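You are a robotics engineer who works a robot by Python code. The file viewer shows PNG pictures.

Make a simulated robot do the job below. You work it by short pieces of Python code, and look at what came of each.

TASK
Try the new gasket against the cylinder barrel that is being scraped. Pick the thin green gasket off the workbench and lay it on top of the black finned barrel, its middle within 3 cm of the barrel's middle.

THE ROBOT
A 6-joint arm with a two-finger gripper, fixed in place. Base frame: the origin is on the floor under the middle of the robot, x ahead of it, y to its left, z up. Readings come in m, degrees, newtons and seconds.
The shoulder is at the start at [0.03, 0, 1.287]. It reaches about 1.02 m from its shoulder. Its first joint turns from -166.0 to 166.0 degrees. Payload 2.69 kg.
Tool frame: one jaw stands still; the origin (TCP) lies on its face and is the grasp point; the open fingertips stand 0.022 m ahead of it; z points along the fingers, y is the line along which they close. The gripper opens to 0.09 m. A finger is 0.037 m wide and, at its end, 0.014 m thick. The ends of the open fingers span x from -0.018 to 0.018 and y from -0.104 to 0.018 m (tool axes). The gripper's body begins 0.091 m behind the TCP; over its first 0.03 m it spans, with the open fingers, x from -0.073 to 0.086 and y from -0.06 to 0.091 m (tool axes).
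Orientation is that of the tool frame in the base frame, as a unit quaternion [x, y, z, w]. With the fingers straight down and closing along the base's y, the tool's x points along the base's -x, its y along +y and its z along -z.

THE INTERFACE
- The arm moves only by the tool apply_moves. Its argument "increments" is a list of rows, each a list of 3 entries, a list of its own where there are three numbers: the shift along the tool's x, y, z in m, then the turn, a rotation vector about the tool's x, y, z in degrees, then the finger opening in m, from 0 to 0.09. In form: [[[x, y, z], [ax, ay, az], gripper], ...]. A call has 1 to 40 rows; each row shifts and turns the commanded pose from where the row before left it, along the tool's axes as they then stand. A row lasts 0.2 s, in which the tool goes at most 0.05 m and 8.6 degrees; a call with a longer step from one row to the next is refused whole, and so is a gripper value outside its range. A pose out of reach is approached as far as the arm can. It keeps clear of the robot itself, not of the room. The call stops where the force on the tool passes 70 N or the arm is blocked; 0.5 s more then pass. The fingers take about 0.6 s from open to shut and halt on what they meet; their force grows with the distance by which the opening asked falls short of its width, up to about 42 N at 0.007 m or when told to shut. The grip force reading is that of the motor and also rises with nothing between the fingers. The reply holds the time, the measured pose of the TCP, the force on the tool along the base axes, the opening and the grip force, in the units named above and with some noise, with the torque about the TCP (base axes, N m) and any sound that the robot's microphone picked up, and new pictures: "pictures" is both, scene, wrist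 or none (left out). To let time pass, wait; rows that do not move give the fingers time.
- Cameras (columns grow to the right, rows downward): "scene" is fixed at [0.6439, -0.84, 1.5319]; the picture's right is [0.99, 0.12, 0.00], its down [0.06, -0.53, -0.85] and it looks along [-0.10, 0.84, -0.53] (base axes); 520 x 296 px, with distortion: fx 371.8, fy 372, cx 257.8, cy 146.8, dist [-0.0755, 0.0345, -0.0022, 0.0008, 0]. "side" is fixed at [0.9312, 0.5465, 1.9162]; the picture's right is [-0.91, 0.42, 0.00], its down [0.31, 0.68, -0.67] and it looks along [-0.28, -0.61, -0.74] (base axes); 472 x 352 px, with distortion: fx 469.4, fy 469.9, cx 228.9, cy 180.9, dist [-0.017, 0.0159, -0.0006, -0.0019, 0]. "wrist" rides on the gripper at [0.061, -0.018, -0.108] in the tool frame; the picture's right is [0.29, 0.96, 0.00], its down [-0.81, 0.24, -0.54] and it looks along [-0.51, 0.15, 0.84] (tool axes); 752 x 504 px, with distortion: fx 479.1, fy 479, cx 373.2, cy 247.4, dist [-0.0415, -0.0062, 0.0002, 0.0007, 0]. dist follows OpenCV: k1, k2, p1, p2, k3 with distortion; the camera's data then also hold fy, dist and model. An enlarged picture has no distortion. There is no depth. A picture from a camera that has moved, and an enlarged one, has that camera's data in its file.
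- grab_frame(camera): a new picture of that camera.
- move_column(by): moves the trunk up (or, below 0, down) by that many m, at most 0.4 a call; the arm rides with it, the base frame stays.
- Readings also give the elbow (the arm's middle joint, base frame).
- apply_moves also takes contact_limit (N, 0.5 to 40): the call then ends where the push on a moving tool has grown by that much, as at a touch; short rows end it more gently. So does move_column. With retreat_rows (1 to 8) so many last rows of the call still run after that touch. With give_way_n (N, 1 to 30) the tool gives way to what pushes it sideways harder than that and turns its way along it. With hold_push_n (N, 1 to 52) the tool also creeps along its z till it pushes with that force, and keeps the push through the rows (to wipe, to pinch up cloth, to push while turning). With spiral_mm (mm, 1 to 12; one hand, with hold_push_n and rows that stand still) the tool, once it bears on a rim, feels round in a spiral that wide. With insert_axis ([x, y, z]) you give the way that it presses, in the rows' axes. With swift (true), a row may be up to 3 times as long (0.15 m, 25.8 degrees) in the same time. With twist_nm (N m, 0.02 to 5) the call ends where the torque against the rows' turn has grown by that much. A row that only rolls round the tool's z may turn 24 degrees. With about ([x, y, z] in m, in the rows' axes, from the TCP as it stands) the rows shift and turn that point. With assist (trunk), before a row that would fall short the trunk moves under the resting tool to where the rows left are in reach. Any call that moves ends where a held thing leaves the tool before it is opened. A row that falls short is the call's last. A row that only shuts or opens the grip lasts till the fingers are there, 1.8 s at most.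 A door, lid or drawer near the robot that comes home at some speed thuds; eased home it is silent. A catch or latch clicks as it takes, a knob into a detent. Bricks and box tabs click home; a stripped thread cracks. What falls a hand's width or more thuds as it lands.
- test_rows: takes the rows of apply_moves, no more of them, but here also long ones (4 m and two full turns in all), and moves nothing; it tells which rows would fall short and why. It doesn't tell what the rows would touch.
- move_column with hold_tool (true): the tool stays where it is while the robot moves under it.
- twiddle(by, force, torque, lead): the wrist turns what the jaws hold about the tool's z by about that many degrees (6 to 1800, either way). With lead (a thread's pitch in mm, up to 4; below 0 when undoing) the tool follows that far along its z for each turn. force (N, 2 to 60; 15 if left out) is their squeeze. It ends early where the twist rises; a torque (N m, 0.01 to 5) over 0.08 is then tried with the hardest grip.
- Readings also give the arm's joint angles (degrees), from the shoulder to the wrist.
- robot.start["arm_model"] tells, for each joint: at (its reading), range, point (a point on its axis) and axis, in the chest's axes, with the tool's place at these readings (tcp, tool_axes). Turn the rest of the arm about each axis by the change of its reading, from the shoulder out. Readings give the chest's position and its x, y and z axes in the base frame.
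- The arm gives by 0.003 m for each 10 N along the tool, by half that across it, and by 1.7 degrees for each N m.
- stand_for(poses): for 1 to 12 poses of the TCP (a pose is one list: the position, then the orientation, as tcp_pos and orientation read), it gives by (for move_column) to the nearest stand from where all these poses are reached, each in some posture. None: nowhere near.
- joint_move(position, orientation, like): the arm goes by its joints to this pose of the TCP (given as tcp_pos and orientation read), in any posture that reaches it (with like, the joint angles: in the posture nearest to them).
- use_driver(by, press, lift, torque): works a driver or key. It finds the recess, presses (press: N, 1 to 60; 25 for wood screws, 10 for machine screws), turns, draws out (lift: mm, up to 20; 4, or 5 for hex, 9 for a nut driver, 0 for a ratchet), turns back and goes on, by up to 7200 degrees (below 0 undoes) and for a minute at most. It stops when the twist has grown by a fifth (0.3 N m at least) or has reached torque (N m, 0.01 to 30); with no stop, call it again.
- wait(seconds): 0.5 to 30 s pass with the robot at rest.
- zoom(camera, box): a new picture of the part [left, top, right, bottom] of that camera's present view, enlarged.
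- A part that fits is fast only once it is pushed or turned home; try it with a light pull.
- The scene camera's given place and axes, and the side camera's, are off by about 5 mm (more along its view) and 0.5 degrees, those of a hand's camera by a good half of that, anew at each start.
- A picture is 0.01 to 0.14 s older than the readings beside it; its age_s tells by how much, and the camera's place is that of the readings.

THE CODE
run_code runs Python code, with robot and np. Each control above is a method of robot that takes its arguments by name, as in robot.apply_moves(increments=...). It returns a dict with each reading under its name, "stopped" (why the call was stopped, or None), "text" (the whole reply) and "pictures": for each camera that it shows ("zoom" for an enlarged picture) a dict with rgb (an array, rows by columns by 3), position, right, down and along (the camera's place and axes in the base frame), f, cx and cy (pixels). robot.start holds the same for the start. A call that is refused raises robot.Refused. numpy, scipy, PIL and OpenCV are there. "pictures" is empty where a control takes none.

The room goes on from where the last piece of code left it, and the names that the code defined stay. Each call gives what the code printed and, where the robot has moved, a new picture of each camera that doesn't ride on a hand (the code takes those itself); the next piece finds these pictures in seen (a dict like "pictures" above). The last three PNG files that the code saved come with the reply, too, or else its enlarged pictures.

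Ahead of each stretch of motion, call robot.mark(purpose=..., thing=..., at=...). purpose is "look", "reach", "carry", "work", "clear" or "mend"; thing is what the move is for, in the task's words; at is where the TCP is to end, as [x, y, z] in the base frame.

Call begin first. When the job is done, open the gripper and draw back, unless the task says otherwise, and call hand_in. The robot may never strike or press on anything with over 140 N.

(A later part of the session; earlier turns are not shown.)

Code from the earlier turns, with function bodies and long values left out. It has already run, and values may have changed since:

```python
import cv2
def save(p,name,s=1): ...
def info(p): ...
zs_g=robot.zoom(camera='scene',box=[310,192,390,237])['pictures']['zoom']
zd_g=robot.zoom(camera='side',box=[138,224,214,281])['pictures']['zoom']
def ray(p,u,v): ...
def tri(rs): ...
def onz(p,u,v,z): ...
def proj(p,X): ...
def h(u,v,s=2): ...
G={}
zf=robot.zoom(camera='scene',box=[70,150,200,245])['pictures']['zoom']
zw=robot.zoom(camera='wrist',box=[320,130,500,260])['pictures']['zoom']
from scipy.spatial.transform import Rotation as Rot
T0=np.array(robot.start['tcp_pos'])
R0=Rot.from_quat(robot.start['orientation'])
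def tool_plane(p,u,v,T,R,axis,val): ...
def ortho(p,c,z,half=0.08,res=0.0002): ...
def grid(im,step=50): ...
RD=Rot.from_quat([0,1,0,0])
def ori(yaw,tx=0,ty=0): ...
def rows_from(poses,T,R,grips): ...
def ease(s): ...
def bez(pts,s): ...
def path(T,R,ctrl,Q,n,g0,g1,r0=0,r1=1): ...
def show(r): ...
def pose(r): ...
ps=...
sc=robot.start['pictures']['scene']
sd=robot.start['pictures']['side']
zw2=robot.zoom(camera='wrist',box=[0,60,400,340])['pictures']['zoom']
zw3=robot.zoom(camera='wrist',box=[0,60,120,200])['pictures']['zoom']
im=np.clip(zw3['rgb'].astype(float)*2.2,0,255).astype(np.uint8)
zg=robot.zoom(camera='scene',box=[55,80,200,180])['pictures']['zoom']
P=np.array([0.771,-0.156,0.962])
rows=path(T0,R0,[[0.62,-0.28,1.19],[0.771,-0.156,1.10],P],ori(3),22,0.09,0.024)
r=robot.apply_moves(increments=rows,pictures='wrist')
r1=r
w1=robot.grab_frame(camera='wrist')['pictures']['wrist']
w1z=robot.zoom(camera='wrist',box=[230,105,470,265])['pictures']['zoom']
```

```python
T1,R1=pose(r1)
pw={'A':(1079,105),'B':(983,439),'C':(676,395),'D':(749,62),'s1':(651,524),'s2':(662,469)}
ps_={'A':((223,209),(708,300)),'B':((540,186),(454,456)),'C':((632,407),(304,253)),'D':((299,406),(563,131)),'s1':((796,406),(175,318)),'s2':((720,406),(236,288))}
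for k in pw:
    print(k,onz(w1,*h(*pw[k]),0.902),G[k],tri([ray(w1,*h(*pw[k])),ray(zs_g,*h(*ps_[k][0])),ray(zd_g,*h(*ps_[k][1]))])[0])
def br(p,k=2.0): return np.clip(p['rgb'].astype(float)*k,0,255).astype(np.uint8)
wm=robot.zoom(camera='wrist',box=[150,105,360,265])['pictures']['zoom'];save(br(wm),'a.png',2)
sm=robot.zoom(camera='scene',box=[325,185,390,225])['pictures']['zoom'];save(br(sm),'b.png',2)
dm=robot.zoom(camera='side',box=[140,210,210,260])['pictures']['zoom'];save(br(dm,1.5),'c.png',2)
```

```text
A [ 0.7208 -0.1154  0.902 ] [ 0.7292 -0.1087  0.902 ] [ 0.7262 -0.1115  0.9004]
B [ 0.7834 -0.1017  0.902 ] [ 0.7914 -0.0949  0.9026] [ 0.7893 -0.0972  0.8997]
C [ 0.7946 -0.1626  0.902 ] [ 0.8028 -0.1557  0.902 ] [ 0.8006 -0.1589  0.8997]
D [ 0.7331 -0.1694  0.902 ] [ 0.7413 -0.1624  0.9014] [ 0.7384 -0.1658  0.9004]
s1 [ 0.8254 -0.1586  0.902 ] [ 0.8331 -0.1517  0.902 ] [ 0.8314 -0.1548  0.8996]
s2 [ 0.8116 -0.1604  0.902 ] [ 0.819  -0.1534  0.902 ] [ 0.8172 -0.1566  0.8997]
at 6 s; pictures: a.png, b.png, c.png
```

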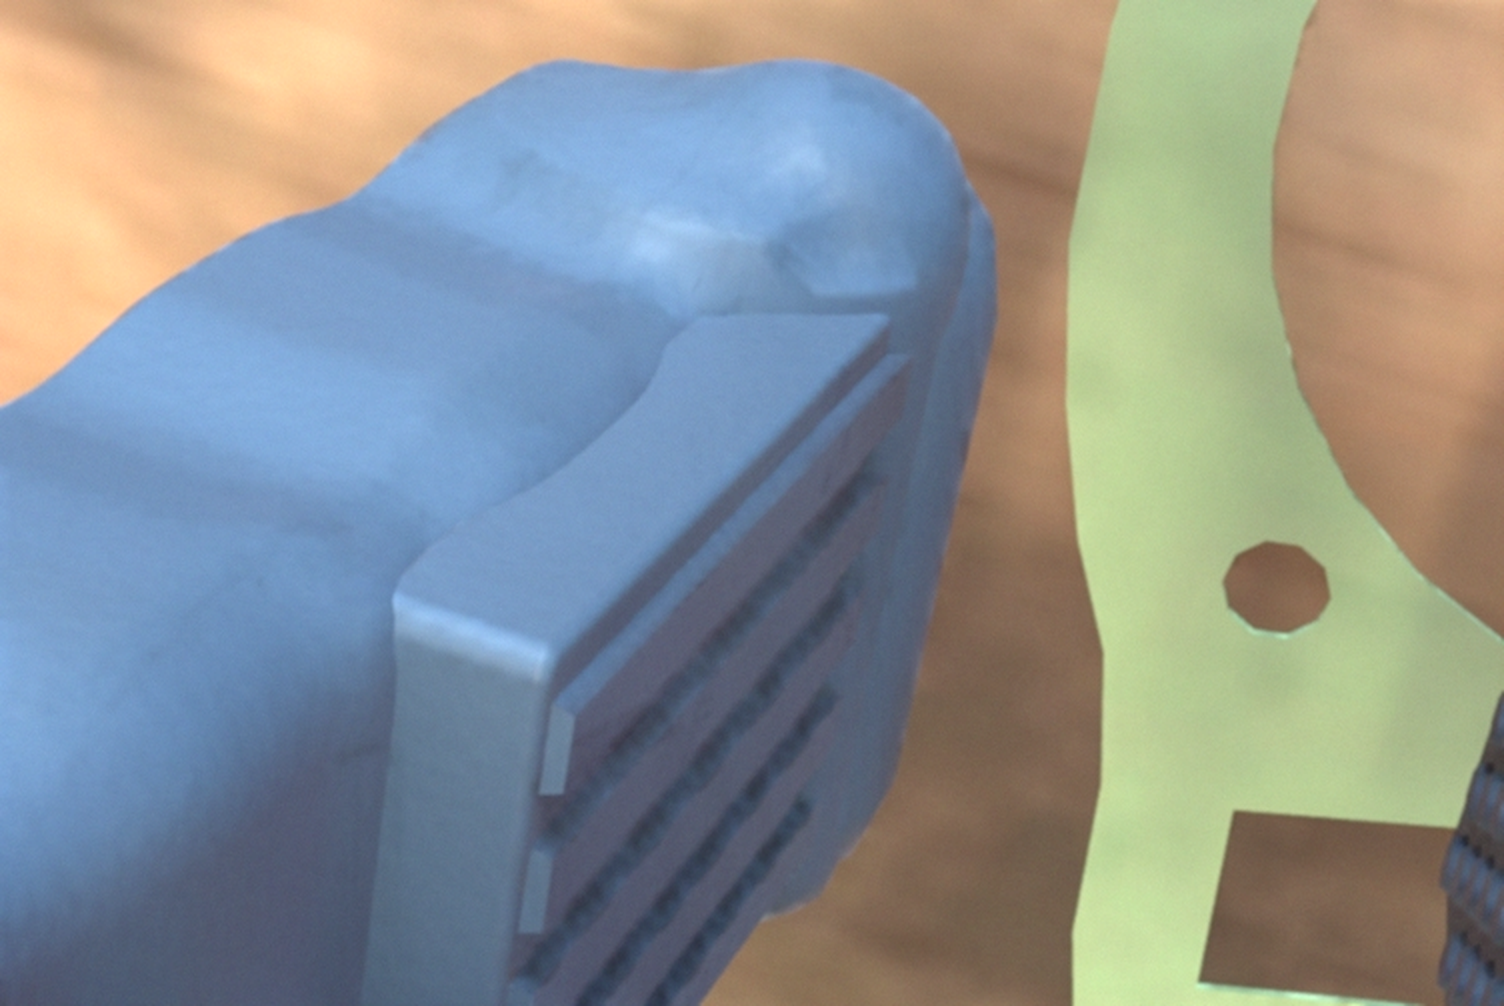

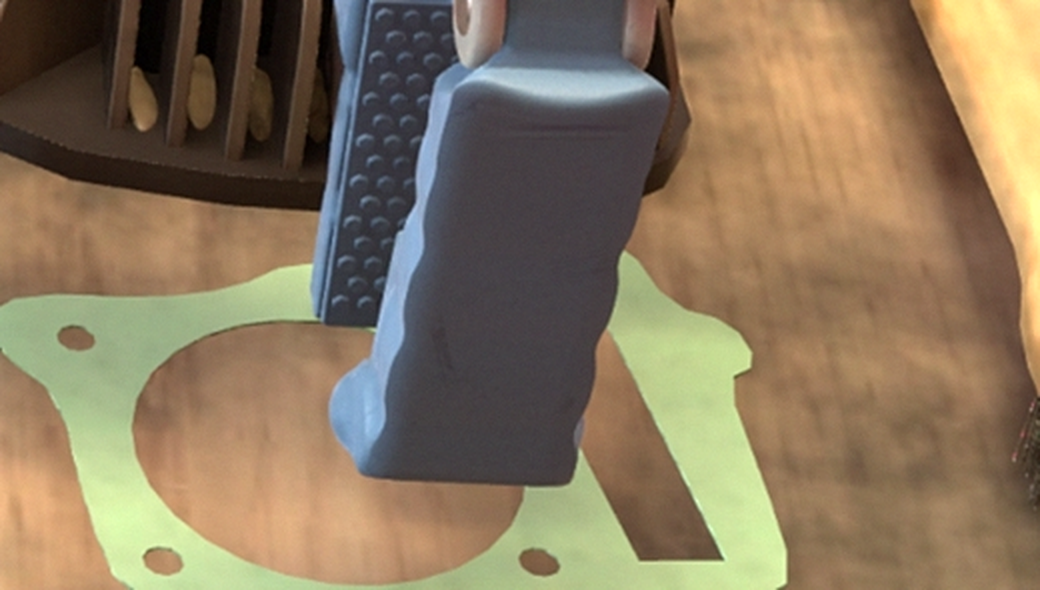

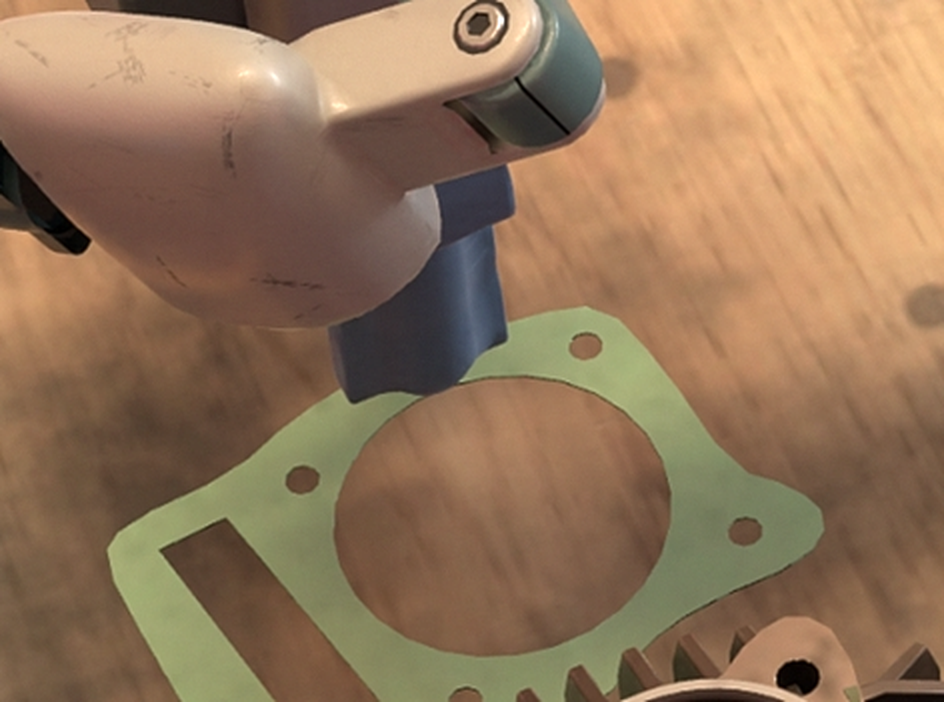

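```python
def tray(p,u,v,T,R):
    o,d=ray(p,u,v);return R.inv().apply(o-T),R.inv().apply(d)
def sym(p,a,b,T,R):
    o1,d1=tray(p,*h(*a),T,R);o2,d2=tray(p,*h(*b),T,R);m=np.array([-1,1,1])
    return tri([(o1,d1),(o2*m,d2*m)])
print('cam',tray(wm,0,0,T1,R1)[0])
print('fixed pad tip',sym(w1z,(1042,310),(845,880),T1,R1))
print('mov tip',sym(wm,(990,215),(888,795),T1,R1))
print('mov bulge',sym(wm,(810,62),(775,915),T1,R1))
print('mov pad top',sym(w1,(441,421),(412,632),T1,R1))
print('mov pad top back',sym(w1,(396,403),(372,622),T1,R1))
print('fixed pad top',sym(w1,(828,622),(727,838),T1,R1))
for x in (0.013,0.014,0.015): print('mov pad bottom',tool_plane(wm,*h(887,316),T1,R1,0,x),tool_plane(wm,*h(552,660),T1,R1,0,x))
print('scene fixed tip',tool_plane(sm,*h(330,324),T1,R1,1,0.0),tool_plane(sm,*h(322,322),T1,R1,1,0.002),tool_plane(sm,*h(312,312),T1,R1,1,0.004))
for y in (-0.025,-0.03,-0.035,-0.04,-0.045):
    print('scene mov tip',tool_plane(sm,*h(368,477),T1,R1,1,y),tool_plane(sm,*h(570,486),T1,R1,1,y),tool_plane(sm,*h(329,408),T1,R1,1,y))
for y in (-0.02,-0.03,-0.04): print('hinge',tool_plane(sm,*h(462,15),T1,R1,1,y),tool_plane(zf,*h(508,45),T0,R0,1,y))
for y in (0.008,0.01,0.018): print('side',tool_plane(dm,*h(352,402),T1,R1,1,y),tool_plane(dm,*h(507,340),T1,R1,1,y),tool_plane(dm,*h(440,390),T1,R1,1,y))
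o1=ortho(w1,(0.775,-0.13),0.900);save(grid(o1),'a.png')
wt=robot.zoom(camera='wrist',box=[285,170,385,275])['pictures']['zoom'];save(br(wt),'b.png',2);print(info(wt))
```

```text
cam [ 0.0616 -0.0192 -0.106 ]
fixed pad tip (array([0.0158, 0.0009, 0.0215]), [np.float64(3.3081289170987745e-06), np.float64(3.3081289170990096e-06)])
mov tip (array([ 0.0146, -0.027 ,  0.0145]), [np.float64(0.0005560636968810174), np.float64(0.0005560636968810145)])
mov bulge (array([ 0.0202, -0.0327,  0.0104]), [np.float64(0.0026263256853954085), np.float64(0.0026263256853954107)])
mov pad top (array([ 0.0134, -0.0345, -0.0275]), [np.float64(8.119460733969444e-05), np.float64(8.119460733969408e-05)])
mov pad top back (array([ 0.0137, -0.0389, -0.027 ]), [np.float64(6.00624368354412e-05), np.float64(6.0062436835438036e-05)])
fixed pad top (array([ 0.0145,  0.0017, -0.0448]), [np.float64(0.00014197309443868744), np.float64(0.00014197309443868172)])
mov pad bottom [ 0.013  -0.0299  0.0051] [ 0.013  -0.0346 -0.0264]
mov pad bottom [ 0.014  -0.0297  0.0028] [ 0.014  -0.0342 -0.0281]
mov pad bottom [ 0.015  -0.0295  0.0005] [ 0.015  -0.0339 -0.0297]
scene fixed tip [0.0054 0.     0.0156] [0.0063 0.002  0.017 ] [0.0077 0.004  0.0167]
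scene mov tip [ 0.0012 -0.025   0.0255] [-0.0306 -0.025   0.0251] [ 0.0091 -0.025   0.0114]
scene mov tip [ 0.0024 -0.03    0.0209] [-0.0291 -0.03    0.0205] [ 0.0103 -0.03    0.0069]
scene mov tip [ 0.0036 -0.035   0.0164] [-0.0276 -0.035   0.016 ] [ 0.0114 -0.035   0.0025]
scene mov tip [ 0.0048 -0.04    0.0118] [-0.0262 -0.04    0.0114] [ 0.0126 -0.04   -0.002 ]
scene mov tip [ 0.0061 -0.045   0.0072] [-0.0247 -0.045   0.0069] [ 0.0137 -0.045  -0.0064]
hinge [-0.002  -0.02   -0.0642] [-0.0034 -0.02   -0.0625]
hinge [ 0.0005 -0.03   -0.0718] [-0.009  -0.03   -0.0696]
hinge [ 0.003  -0.04   -0.0795] [-0.0146 -0.04   -0.0768]
side [-0.0172  0.008   0.0313] [0.0144 0.008  0.0317] [-0.0001  0.008   0.0386]
side [-0.0177  0.01    0.0284] [0.0138 0.01   0.0288] [-0.0006  0.01    0.0357]
side [-0.0198  0.018   0.017 ] [0.0114 0.018  0.0174] [-0.0028  0.018   0.0242]
{'position': array([ 0.7116, -0.1772,  1.0701]), 'right': array([-0.3333,  0.9428, -0.0008]), 'down': array([0.7969, 0.2822, 0.5343]), 'along': array([ 0.5039,  0.1775, -0.8453]), 'f': 2290.7, 'cx': 559.1, 'cy': 371.3, 'age_s': 0.025, 'rgb': (503, 752, 3)}
at 6 s; pictures: a.png, b.png
```

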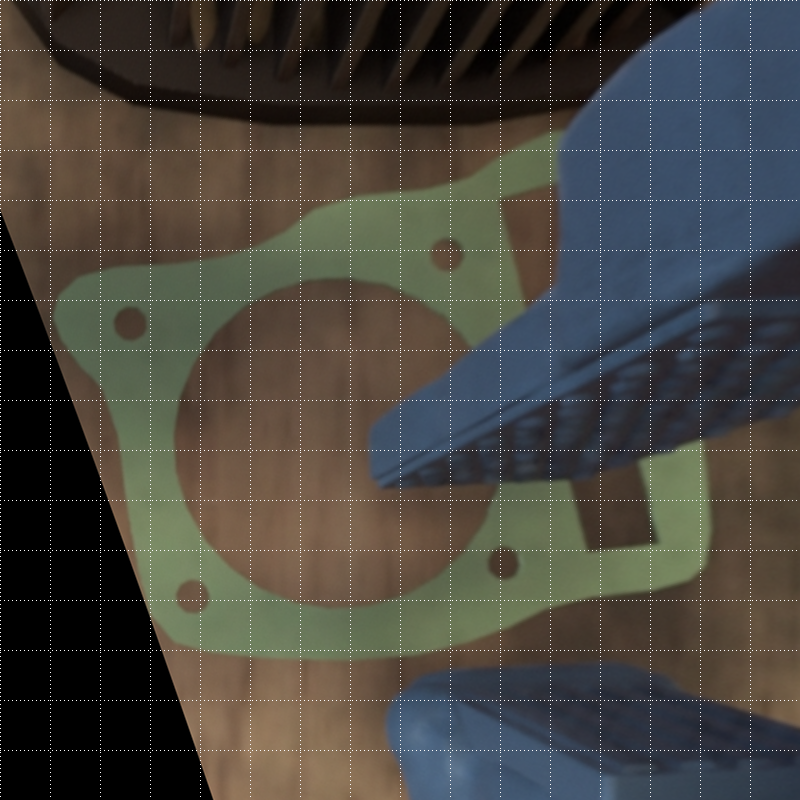

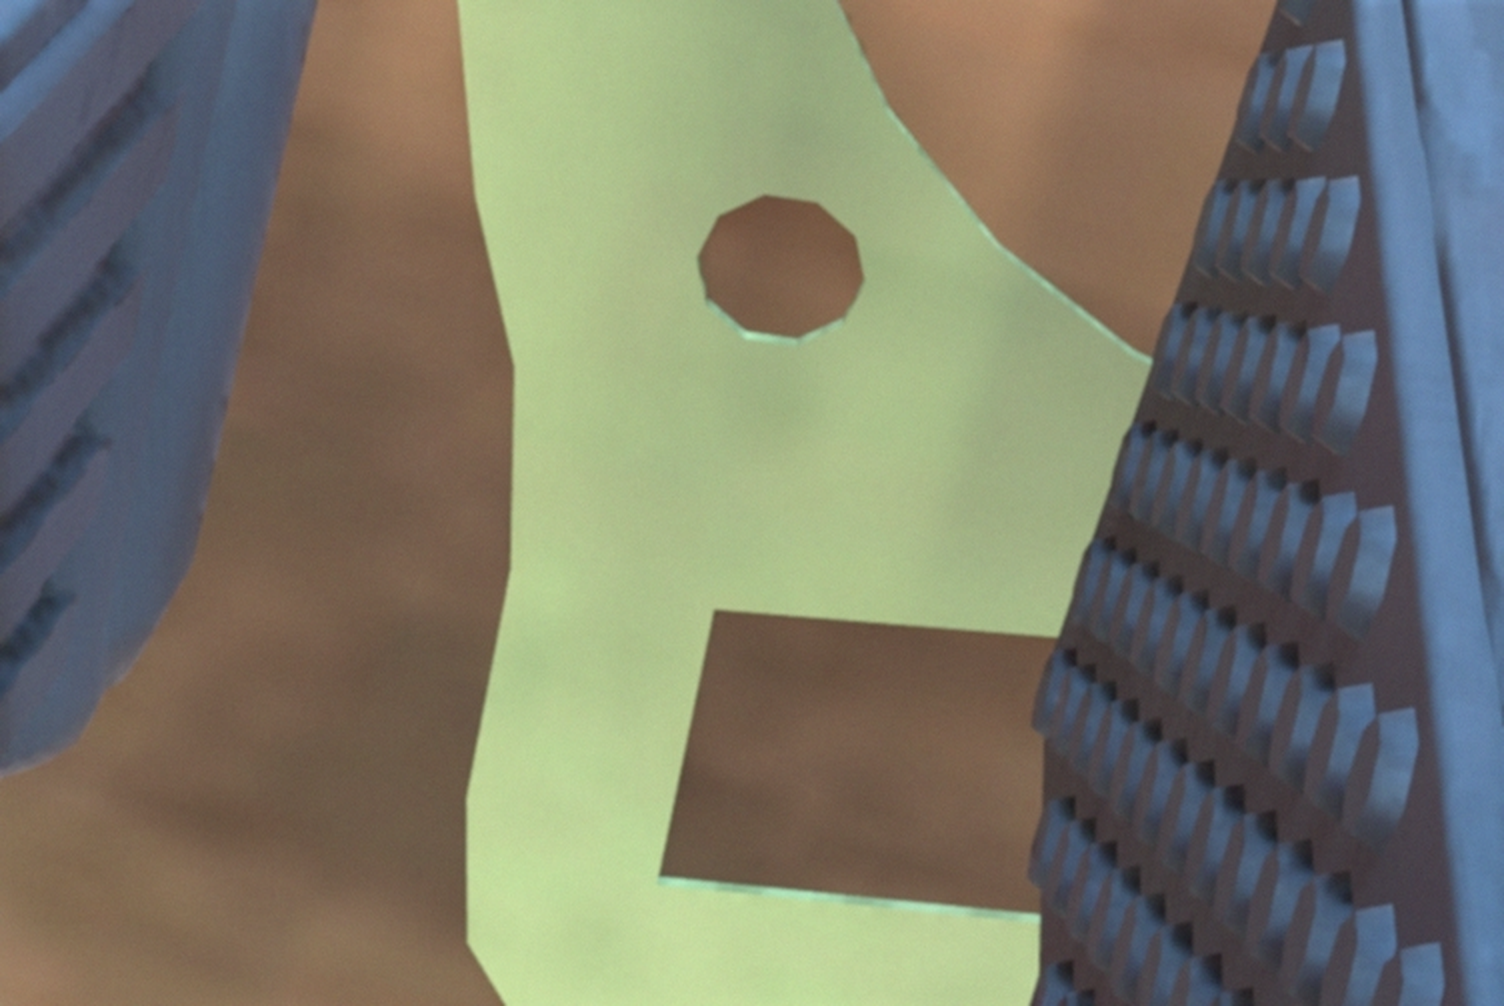

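```python
print('capsule',tool_plane(wm,*h(812,215),T1,R1,0,0.0115),wm['f'])
dp=robot.zoom(camera='side',box=[110,150,220,250])['pictures']['zoom']
sp=robot.zoom(camera='scene',box=[300,120,430,225])['pictures']['zoom']
def draw_tool(p,T,R,s=2,k=1.6):
    im=cv2.resize(br(p,k),None,fx=s,fy=s,interpolation=cv2.INTER_CUBIC)
    pts=np.array([[x,y,z] for x in(-0.073,0.086) for y in (-0.06,0.091) for z in (-0.091,-0.121)])
    uv=(proj(p,T+R.apply(pts))*s).astype(int)
    for i in range(8):
        for j in range(i):
            if bin(i^j).count('1')==1: cv2.line(im,tuple(map(int,uv[i])),tuple(map(int,uv[j])),(255,255,0),1)
    return im
save(draw_tool(dp,T1,R1),'a.png');save(draw_tool(sp,T1,R1),'b.png')
save(draw_tool(sc,T0,R0,4)[:960,:1000],'c.png')
```

```text
capsule [ 0.0115 -0.035   0.0167] 1485.7
at 6 s; pictures: a.png, b.png, c.png
```

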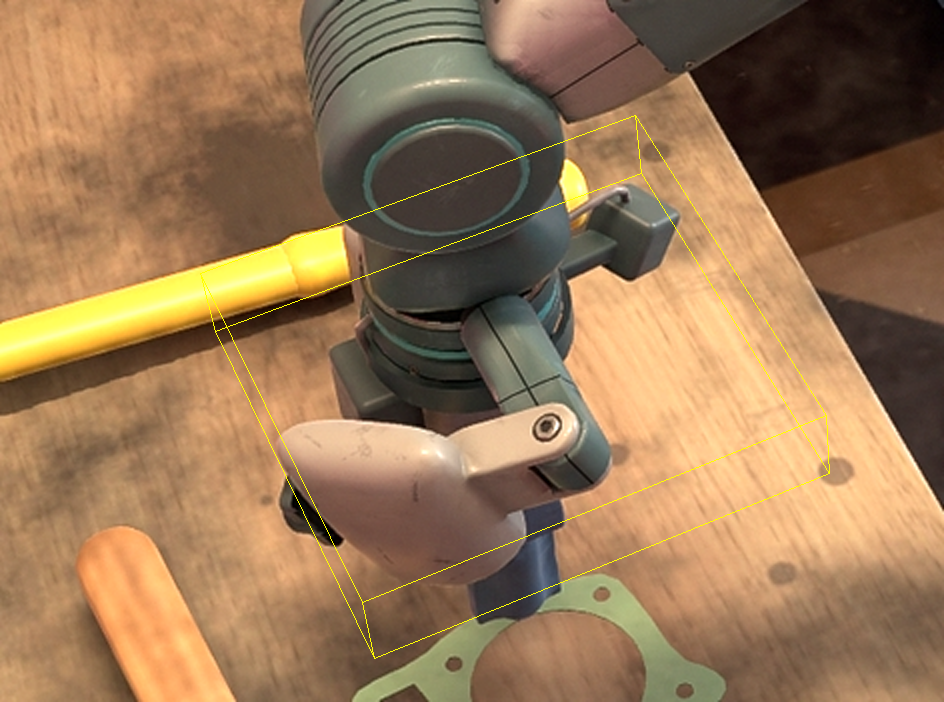

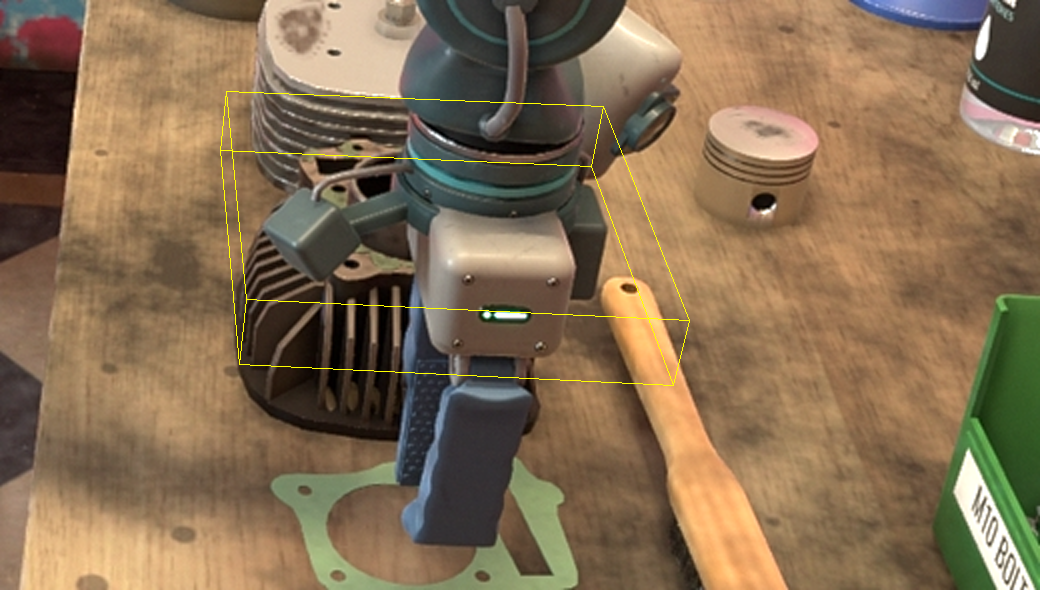

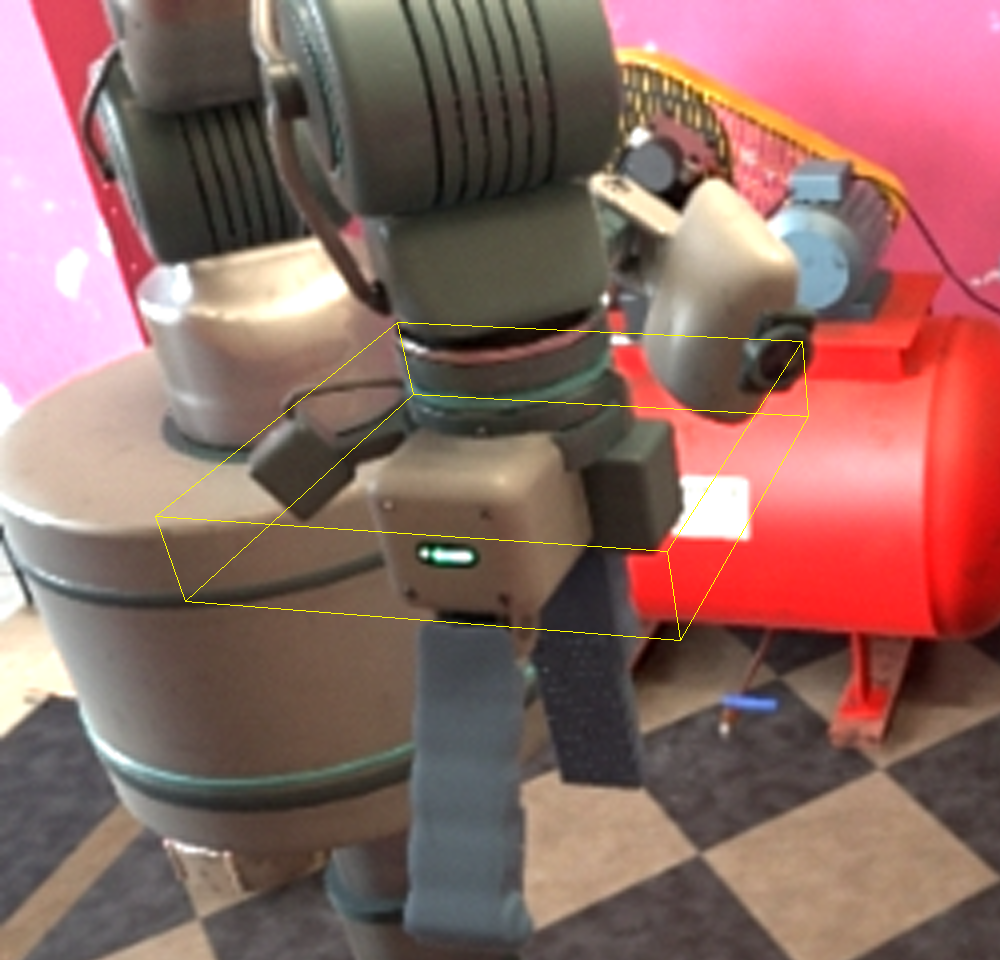

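```python
offS=np.array([0.008,0,0.004])  # scene camera's offset in tool axes, from the fingertip
def trS(p,uv,T,R,s): 
    o,d=tray(p,*h(*uv,s),T,R);return o+offS,d
offD=np.array([0.002,0,-0.007])
def trD(p,uv,T,R,s): 
    o,d=tray(p,*h(*uv,s),T,R);return o+offD,d
print('screw',tri([trD(dp,(546,427),T1,R1,2),trS(sc,(618,185),T0,R0,4)]))
print('lens',tri([trD(dp,(298,515),T1,R1,2),trS(sp,(652,122),T1,R1,2),trS(sc,(783,355),T0,R0,4)]))
print('topcorner',tri([trD(dp,(440,452),T1,R1,2),trS(sp,(622,8),T1,R1,2),trS(sc,(718,182),T0,R0,4)]))
for z in (-0.10,-0.11,-0.12,-0.13): print(tool_plane(dp,*h(465,583),T1,R1,2,z+0.007)+offD)
am=robot.start['arm_model']
def fk(q,cp,ca):
    R=Rot.identity();t=np.zeros(3);pts=[]
    for i in range(7):
        p=np.array(am['point'][i]);pts.append(R.apply(p)+t)
        a=np.array(am['axis'][i])
        if not a.any(): continue
        Ri=Rot.from_rotvec(a/np.linalg.norm(a)*np.radians(q[i]-am['at'][i]))
        t=t+R.apply(p-Ri.apply(p));R=R*Ri
    C=Rot.from_matrix(np.array(ca).T)
    return np.array(cp)+C.apply(R.apply(am['tcp'])+t),C*R*Rot.from_matrix(np.array(am['tool_axes']).T),np.array(cp)+C.apply(np.array(pts))
cp,ca=r1['chest position'],r1['chest axes']
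X,Q,_=fk(r1['joint angles'],cp,ca);print(X,T1,(Q.inv()*R1).as_rotvec(degrees=True))
from scipy.optimize import least_squares
def ik(P,Q,q0):
    idx=[0,1,3,4,5,6];q0=np.array(q0,float)
    def f(x):
        q=q0.copy();q[idx]=x;X,R,_=fk(q,cp,ca)
        return np.r_[(X-P)*1000,(R.inv()*Q).as_rotvec(degrees=True)*3,(x-q0[idx])*1e-3]
    s=least_squares(f,q0[idx]);q=q0.copy();q[idx]=s.x;return q,np.linalg.norm(s.fun[:6])
def lev(phi,pitch=0,fixed_below=True,roll=0):
    z=np.array([np.cos(np.radians(phi))*np.cos(np.radians(pitch)),np.sin(np.radians(phi))*np.cos(np.radians(pitch)),-np.sin(np.radians(pitch))])
    x=np.array([np.sin(np.radians(phi)),-np.cos(np.radians(phi)),0])*(1 if fixed_below else -1)
    return Rot.from_matrix(np.c_[x,np.cross(z,x),z])*Rot.from_euler('z',roll,degrees=True)
np.set_printoptions(precision=4,suppress=True,linewidth=150)
for fb in (True,False):
  for P,phi,pit in [((0.50,-0.10,0.90),-25,0),((0.56,-0.13,0.90),-25,0),((0.56,-0.18,0.90),-25,0),((0.735,-0.04,0.997),55,8)]:
    q,e=ik(np.array(P),lev(phi,pit,fb),[10,80,0,110,0 if phi<0 else 60,-90,-90 if fb else 90]);print(fb,P,phi,np.round(q,1),round(e,2))
print(robot.stand_for(poses=[list(P)+lev(phi,pit).as_quat().tolist() for P,phi,pit in [((0.50,-0.10,0.90),-25,0),((0.56,-0.13,0.90),-25,0),((0.735,-0.04,0.997),55,8)]])['text'])
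```

```text
screw (array([-0.0039,  0.0883, -0.174 ]), [np.float64(0.0009171910592739429), np.float64(0.0009171910592739382)])
lens (array([-0.0733,  0.0513, -0.1313]), [np.float64(0.0041414215070198395), np.float64(0.0023589603291857284), np.float64(0.004443451721218457)])
topcorner (array([-0.0461,  0.0782, -0.1757]), [np.float64(0.010496042138945751), np.float64(0.013408322110578021), np.float64(0.005037223231025678)])
[-0.0353  0.0782 -0.1   ]
[-0.0371  0.0854 -0.11  ]
[-0.0389  0.0926 -0.12  ]
[-0.0406  0.0998 -0.13  ]
[ 0.7691 -0.1542  0.967 ] [ 0.772 -0.155  0.964] [-0.2146  0.0933  0.0602]
True (0.5, -0.1, 0.9) -25 [   0.1   90.5    0.   119.5   28.2 -117.1  -76.2] 0.0
True (0.56, -0.13, 0.9) -25 [   5.6   87.5    0.   112.8   20.6 -109.2  -82.8] 0.0
True (0.56, -0.18, 0.9) -25 [  14.5   87.2    0.   111.8   11.1 -108.8  -86.3] 0.0
True (0.735, -0.04, 0.997) 55 [ 22.4  76.6   0.   75.5 -82.6 -77.2 -62.1] 0.0
False (0.5, -0.1, 0.9) -25 [   0.1   90.5    0.   119.5   28.2 -117.   103.8] 0.0
False (0.56, -0.13, 0.9) -25 [   5.6   87.5    0.   112.8   20.6 -109.2   97.2] 0.0
False (0.56, -0.18, 0.9) -25 [  14.4   87.2    0.   111.8   11.2 -108.7   93.7] 0.0
False (0.735, -0.04, 0.997) 55 [ 22.4  76.5   0.   75.6 -82.5 -77.2 117.9] 0.0
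by: -0.2
at 6 s; pictures: scene, side
```

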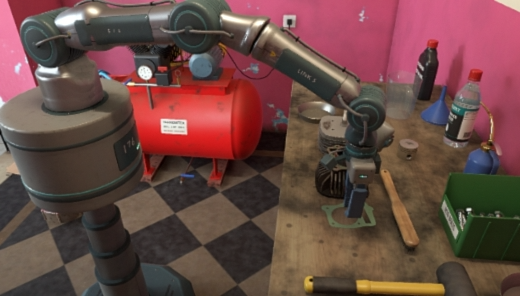

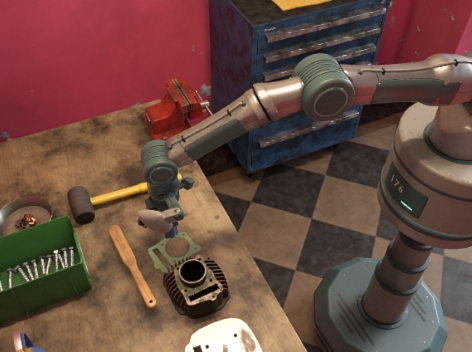

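```python
def sf(lst,fb=True):
    return robot.stand_for(poses=[list(map(float,P))+lev(phi,pit,fb).as_quat().tolist() for P,phi,pit in lst])['text']
for fb in (True,False):
    for it in [((0.50,-0.10,0.90),-25,0),((0.525,-0.11,0.895),-25,0),((0.56,-0.13,0.90),-25,0),((0.525,-0.16,0.895),-25,0),((0.525,-0.20,0.895),-25,0),((0.56,-0.18,0.90),-25,0),((0.735,-0.04,0.997),55,8),((0.71,-0.075,0.997),55,8)]:
        print(fb,it,sf([it],fb))
# hammer and edge
for uv in [(305,284),(440,290)]: print(onz(sc,*uv,0.915))
print(onz(sd,181,177,0.915),onz(sd,92,203,0.915))
ze=robot.zoom(camera='scene',box=[200,150,380,296])['pictures']['zoom'];save(br(ze,1.5),'a.png',2)
```

```text
True ((0.5, -0.1, 0.9), -25, 0) by: 0.1
True ((0.525, -0.11, 0.895), -25, 0) by: 0.0
True ((0.56, -0.13, 0.9), -25, 0) by: 0.0
True ((0.525, -0.16, 0.895), -25, 0) by: 0.0
True ((0.525, -0.2, 0.895), -25, 0) by: 0.0
True ((0.56, -0.18, 0.9), -25, 0) by: 0.0
True ((0.735, -0.04, 0.997), 55, 8) by: -0.2
True ((0.71, -0.075, 0.997), 55, 8) by: -0.1
False ((0.5, -0.1, 0.9), -25, 0) by: None
False ((0.525, -0.11, 0.895), -25, 0) by: None
False ((0.56, -0.13, 0.9), -25, 0) by: -0.2
False ((0.525, -0.16, 0.895), -25, 0) by: None
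False ((0.525, -0.2, 0.895), -25, 0) by: -0.3
False ((0.56, -0.18, 0.9), -25, 0) by: -0.2
False ((0.735, -0.04, 0.997), 55, 8) by: -0.1
False ((0.71, -0.075, 0.997), 55, 8) by: -0.1
[ 0.679  -0.3586  0.915 ]
[ 0.944 -0.345  0.915]
[ 0.6743 -0.3455  0.915 ] [ 0.9316 -0.3567  0.915 ]
at 6 s; pictures: scene, side, a.png
```

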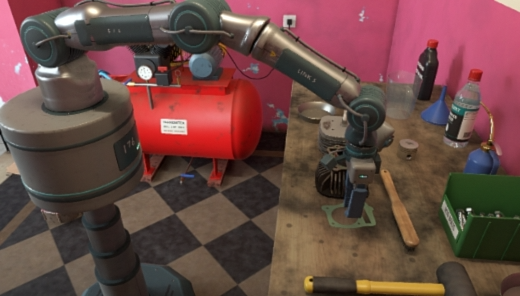

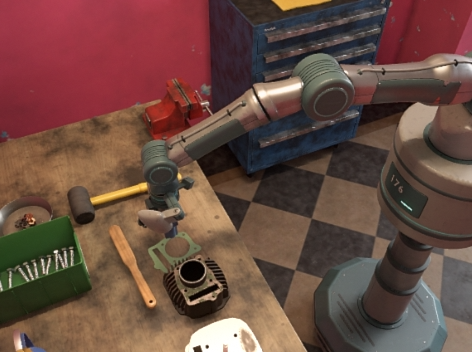

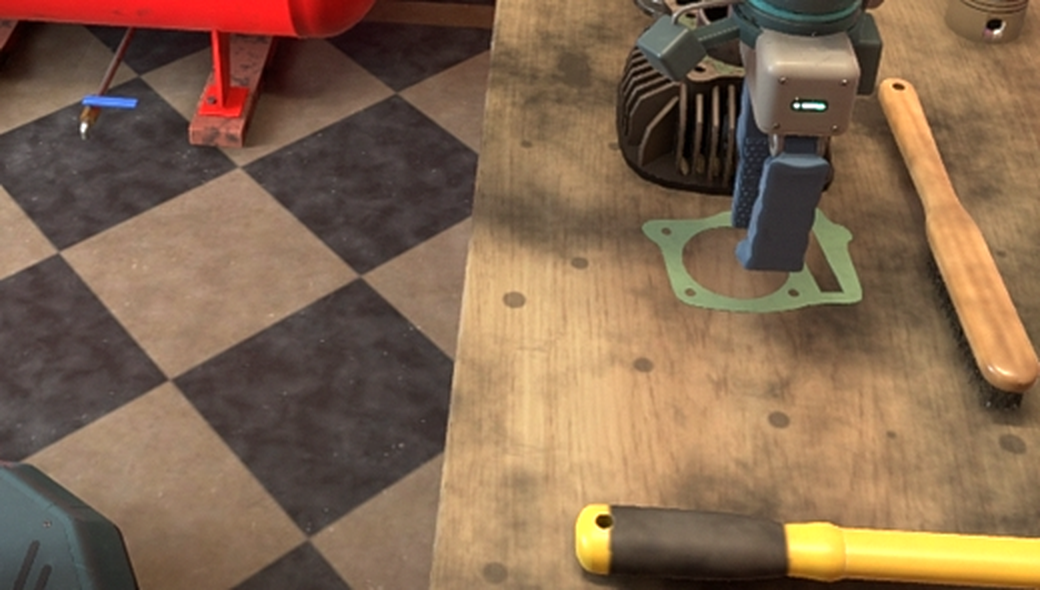

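```python
def fkc(q):
    X,R,pts=fk(q,cp,ca);return X,R
def wrist_path(Ta,Ra,qa,ctrl,Rb,qb,n,r0=0,r1=1):
    # TCP on a Bezier, wrist joints interpolated: passes the straight wrist smoothly
    qa=np.array(qa,float);qb=np.array(qb,float);q=qa.copy();out=[];qs=[]
    ea=(fkc(qa)[1].inv()*Ra).as_rotvec();eb=(fkc(qb)[1].inv()*Rb).as_rotvec()
    for i in range(1,n+1):
        s=ease(i/n);sr=ease(np.clip((i/n-r0)/(r1-r0),0,1));P=bez([Ta]+list(ctrl),s)
        q[4:]=qa[4:]+(qb[4:]-qa[4:])*sr
        def f(x):
            qq=q.copy();qq[[0,1,3]]=x;return (fkc(qq)[0]-P)*1000
        q[[0,1,3]]=least_squares(f,q[[0,1,3]]).x
        out.append((P,fkc(q)[1]*Rot.from_rotvec(ea*(1-s)+eb*s)));qs.append(q.copy())
    return out,np.array(qs)
Pd=np.array([0.655,-0.16,0.922]);Rd=ori(10)
qd,e=ik(Pd,Rd,r1['joint angles']);print(qd,e)
Pp=np.array([0.535,-0.14,0.896]);Rp=lev(-25)
qp,e=ik(Pp,Rp,[10,80,0,110,10,-100,-80]);print(qp,e)
ps,qs=wrist_path(Pd,Rd,qd,[Pd+[0,0,0.08],Pp+[-0.02,0,0.12],Pp],Rp,qp,16,0.1,1)
print(np.round(qs,1))
pre=[(np.array([0.80,-0.125,0.922]),Rd),(Pd,Rd)]
post=[(np.array([0.565,-0.155,0.90]),Rp),(np.array([0.57,-0.155,1.0]),Rp),(np.array([0.65,-0.11,1.05]),lev(15,4)),(np.array([0.735,-0.04,1.04]),lev(55,8)),(np.array([0.735,-0.04,0.997]),lev(55,8))]
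allp=pre+ps+post
print(robot.test_rows(increments=rows_from(allp,T1,R1,[0.024]*len(allp)))['text'])
```

```text
[ 14.5382  63.7121   0.      78.2648   0.1696  37.9343 -24.6752] 3.257034593642371e-05
[   8.0302   89.0405    0.      114.9559   18.4828 -112.9583  -82.4766] 6.931379144969144e-06
[[  14.5   63.4    0.    78.5    0.2   37.9  -24.7]
 [  14.6   62.3    0.    79.5    0.2   37.6  -24.8]
 [  14.7   59.9    0.    83.1    0.7   33.9  -26.2]
 [  14.9   56.4    0.    89.3    1.5   26.8  -29. ]
 [  15.    52.6    0.    97.2    2.8   16.7  -32.8]
 [  15.    49.2    0.   105.9    4.3    4.3  -37.6]
 [  14.6   47.     0.   114.4    6.    -9.8  -43. ]
 [  13.9   46.8    0.   121.8    7.8  -25.   -48.8]
 [  12.7   49.     0.   127.6    9.7  -40.7  -54.8]
 [  11.4   53.5    0.   131.1   11.6  -56.2  -60.7]
 [  10.1   60.     0.   132.2   13.4  -71.   -66.4]
 [   9.    67.7    0.   130.6   15.   -84.5  -71.6]
 [   8.4   75.4    0.   126.9   16.4  -96.   -76. ]
 [   8.1   82.3    0.   121.7   17.5 -105.   -79.4]
 [   8.    87.2    0.   117.    18.2 -110.9  -81.7]
 [   8.    89.     0.   115.    18.5 -113.   -82.5]]
every row is in reach
at 6 s; pictures: scene, side
```

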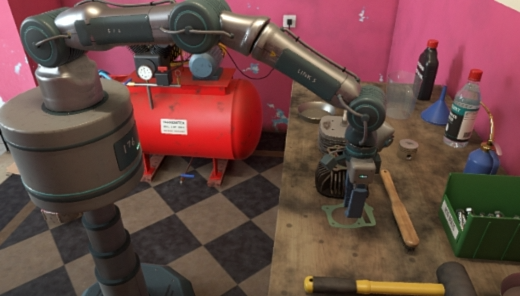

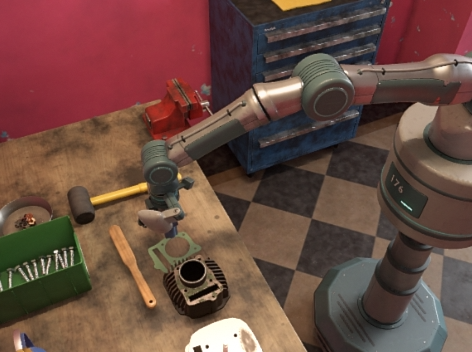

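```python
CAP=np.array([0,-0.0345,0.015])
Rs=ori(10,tx=-5)
Ps=np.array([0.800,-0.1555,0.9007+0.007])-Rs.apply(CAP);print(Ps)
robot.mark(purpose='reach',thing='thin green gasket',at=Ps.tolist())
Pa=Ps+[0,0,0.008]
rows=path(T1,R1,[Pa+[0,0,0.022],Pa],Rs,6,0.024,0.024)
r=robot.apply_moves(increments=rows)
Ta,Ra=pose(r);print(Ta,r['contact_force'])
dn=Ra.inv().apply([0,0,-0.0015]).tolist()
r=robot.apply_moves(increments=[[dn,[0,0,0],0.024]]*11,contact_limit=2.5,pictures='wrist');show(r)
r2=r;w2=robot.grab_frame(camera='wrist')['pictures']['wrist'];save(br(w2,1.5),'a.png',2)
sm2=robot.zoom(camera='scene',box=[315,190,395,235])['pictures']['zoom'];save(br(sm2,1.6),'b.png',2)
```

```text
[ 0.7943 -0.1229  0.9256]
[ 0.7943 -0.1239  0.9351] [0.7, 0.8, -0.7]
t: 8.1
tcp_pos: [0.795, -0.1228, 0.9342]
orientation: [-0.088, 0.995, 0.041, 0.0]
contact_force: [0.2, 0.0, -0.3]
moment: [-0.01, 0.01, 0.01]
gripper_width: 0.0255
grip_force: 0.1
joint angles: [10.5, 90.9, 0.0, 15.6, 4.6, 74.5, -22.0]
elbow: [0.4288, -0.0759, 1.2422]
out of reach, approached as far as the arm can: row 1 (row 1: the arm is stretched; short by 0.003 m and 0.0 degrees)
joints allow a turn about the tool's z of: [190.0, -150.0]
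trunk travel left (down, up): [-0.356, 0.184]
chest position: [0.0062, -0.0012, 1.2884]
chest axes: [[1.0, 0.0, -0.0045], [0.0, 1.0, 0.0008], [0.0045, -0.0008, 1.0]]
at 8 s; pictures: scene, side, a.png, b.png
```

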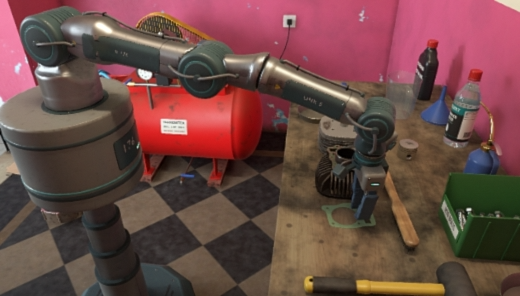

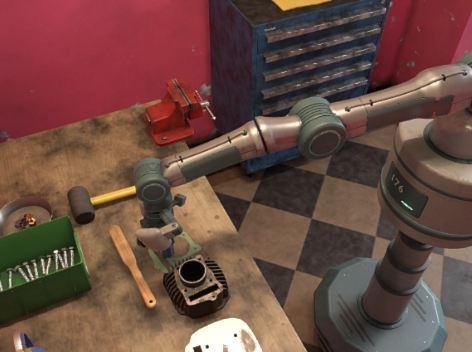

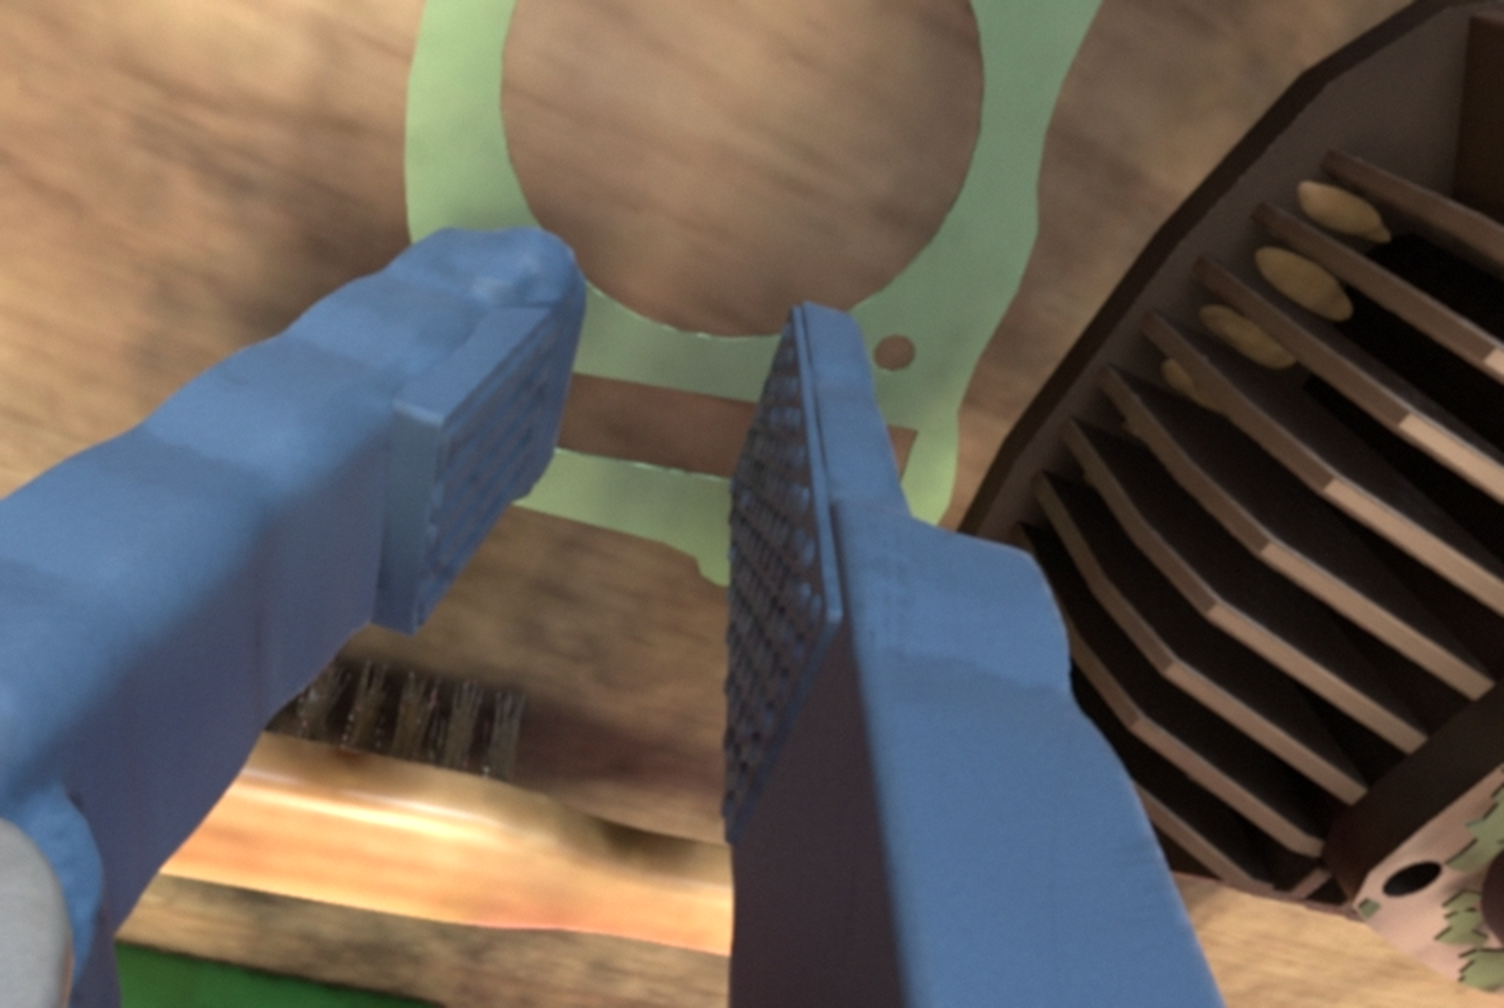

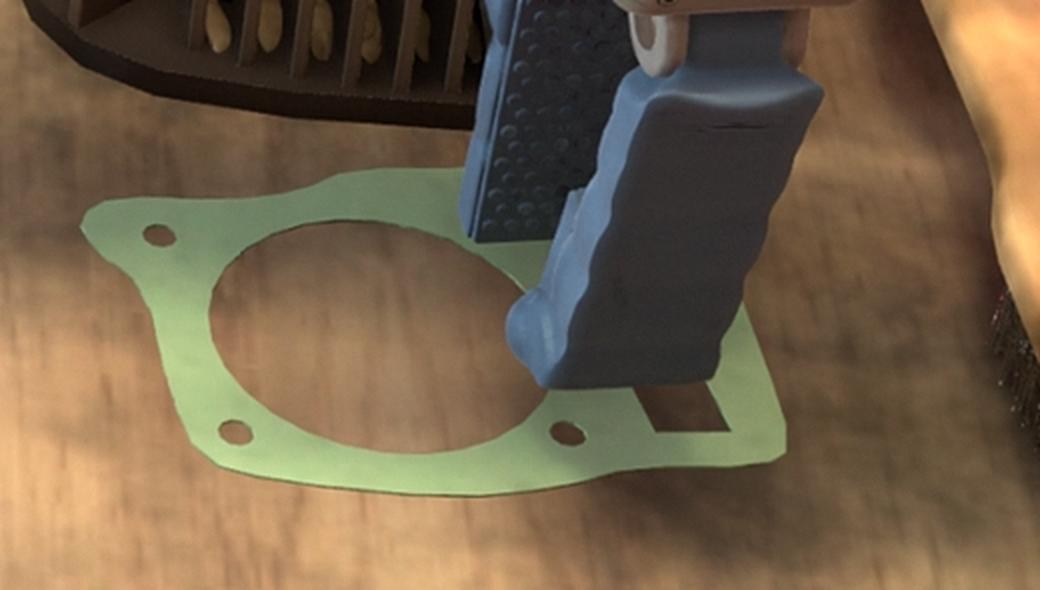

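```python
T2,R2=pose(r2)
print(tri([ray(w1,*h(983,439)),ray(w2,*h(894,352))]), onz(w1,*h(983,439),0.9),onz(w2,*h(894,352),0.9))
print('capsule',T2+R2.apply(CAP), (ori(10).inv()*R2).as_rotvec(degrees=True))
cp0=list(r2['chest position'])
for dz in (0,-0.012,-0.05,-0.1,-0.15,-0.2):
    cp=np.array(cp0)+[0,0,dz]
    print(dz,np.round(ik(np.array([0.535,-0.14,0.896]),lev(-25),qp)[0],1),np.round(ik(np.array([0.535,-0.16,0.896]),lev(-25,3),qp)[0],1))
cp=cp0
```

```text
(array([ 0.7847, -0.1   ,  0.899 ]), [np.float64(0.00041185707159232225), np.float64(0.00041185707159230084)]) [ 0.7843 -0.1008  0.9   ] [ 0.7844 -0.0999  0.9   ]
capsule [ 0.8009 -0.1554  0.9164] [-4.683  -0.4097 -0.1084]
0 [   8.1   89.3    0.   114.7   18.5 -113.   -82.5] [  11.9   87.4    0.   116.2   13.9 -110.   -84.4]
-0.012 [   8.1   87.6    0.   116.5   18.5 -113.1  -82.4] [  12.    85.7    0.   117.9   13.9 -110.1  -84.4]
-0.05 [   8.1   82.3    0.   121.9   18.5 -113.2  -82.4] [  12.    80.3    0.   123.2   13.9 -109.9  -84.4]
-0.1 [   8.1   75.     0.   128.4   18.3 -112.4  -82.7] [  12.    72.9    0.   129.4   13.7 -108.8  -84.7]
-0.15 [   8.1   67.2    0.   134.2   18.1 -110.5  -83.4] [  12.    65.1    0.   135.    13.6 -106.6  -85.3]
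-0.2 [   8.1   58.9    0.   139.1   17.7 -107.3  -84.5] [  12.    56.6    0.   139.7   13.3 -102.9  -86.2]
at 8 s; pictures: none, as the robot has not moved
```

```python
r=robot.move_column(by=-0.0115,contact_limit=3);show(r)
r3=r;w3=robot.grab_frame(camera='wrist')['pictures']['wrist'];save(br(w3,1.5),'a.png',2)
sm3=robot.zoom(camera='scene',box=[315,190,395,235])['pictures']['zoom'];save(br(sm3,1.6),'b.png',2)
```

```text
t: 9.3
tcp_pos: [0.7955, -0.1225, 0.9234]
orientation: [-0.088, 0.995, 0.04, 0.0]
contact_force: [0.4, -0.5, -0.2]
moment: [0.0, -0.02, 0.03]
gripper_width: 0.0255
grip_force: 0.1
joint angles: [10.5, 90.3, 0.0, 16.3, 4.6, 74.4, -22.0]
elbow: [0.4313, -0.0734, 1.231]
trunk travel left (down, up): [-0.344, 0.196]
chest position: [0.0061, -0.003, 1.2733]
chest axes: [[1.0, 0.0, -0.0045], [0.0, 1.0, 0.0008], [0.0045, -0.0008, 1.0]]
at 9 s; pictures: scene, side, a.png, b.png
```

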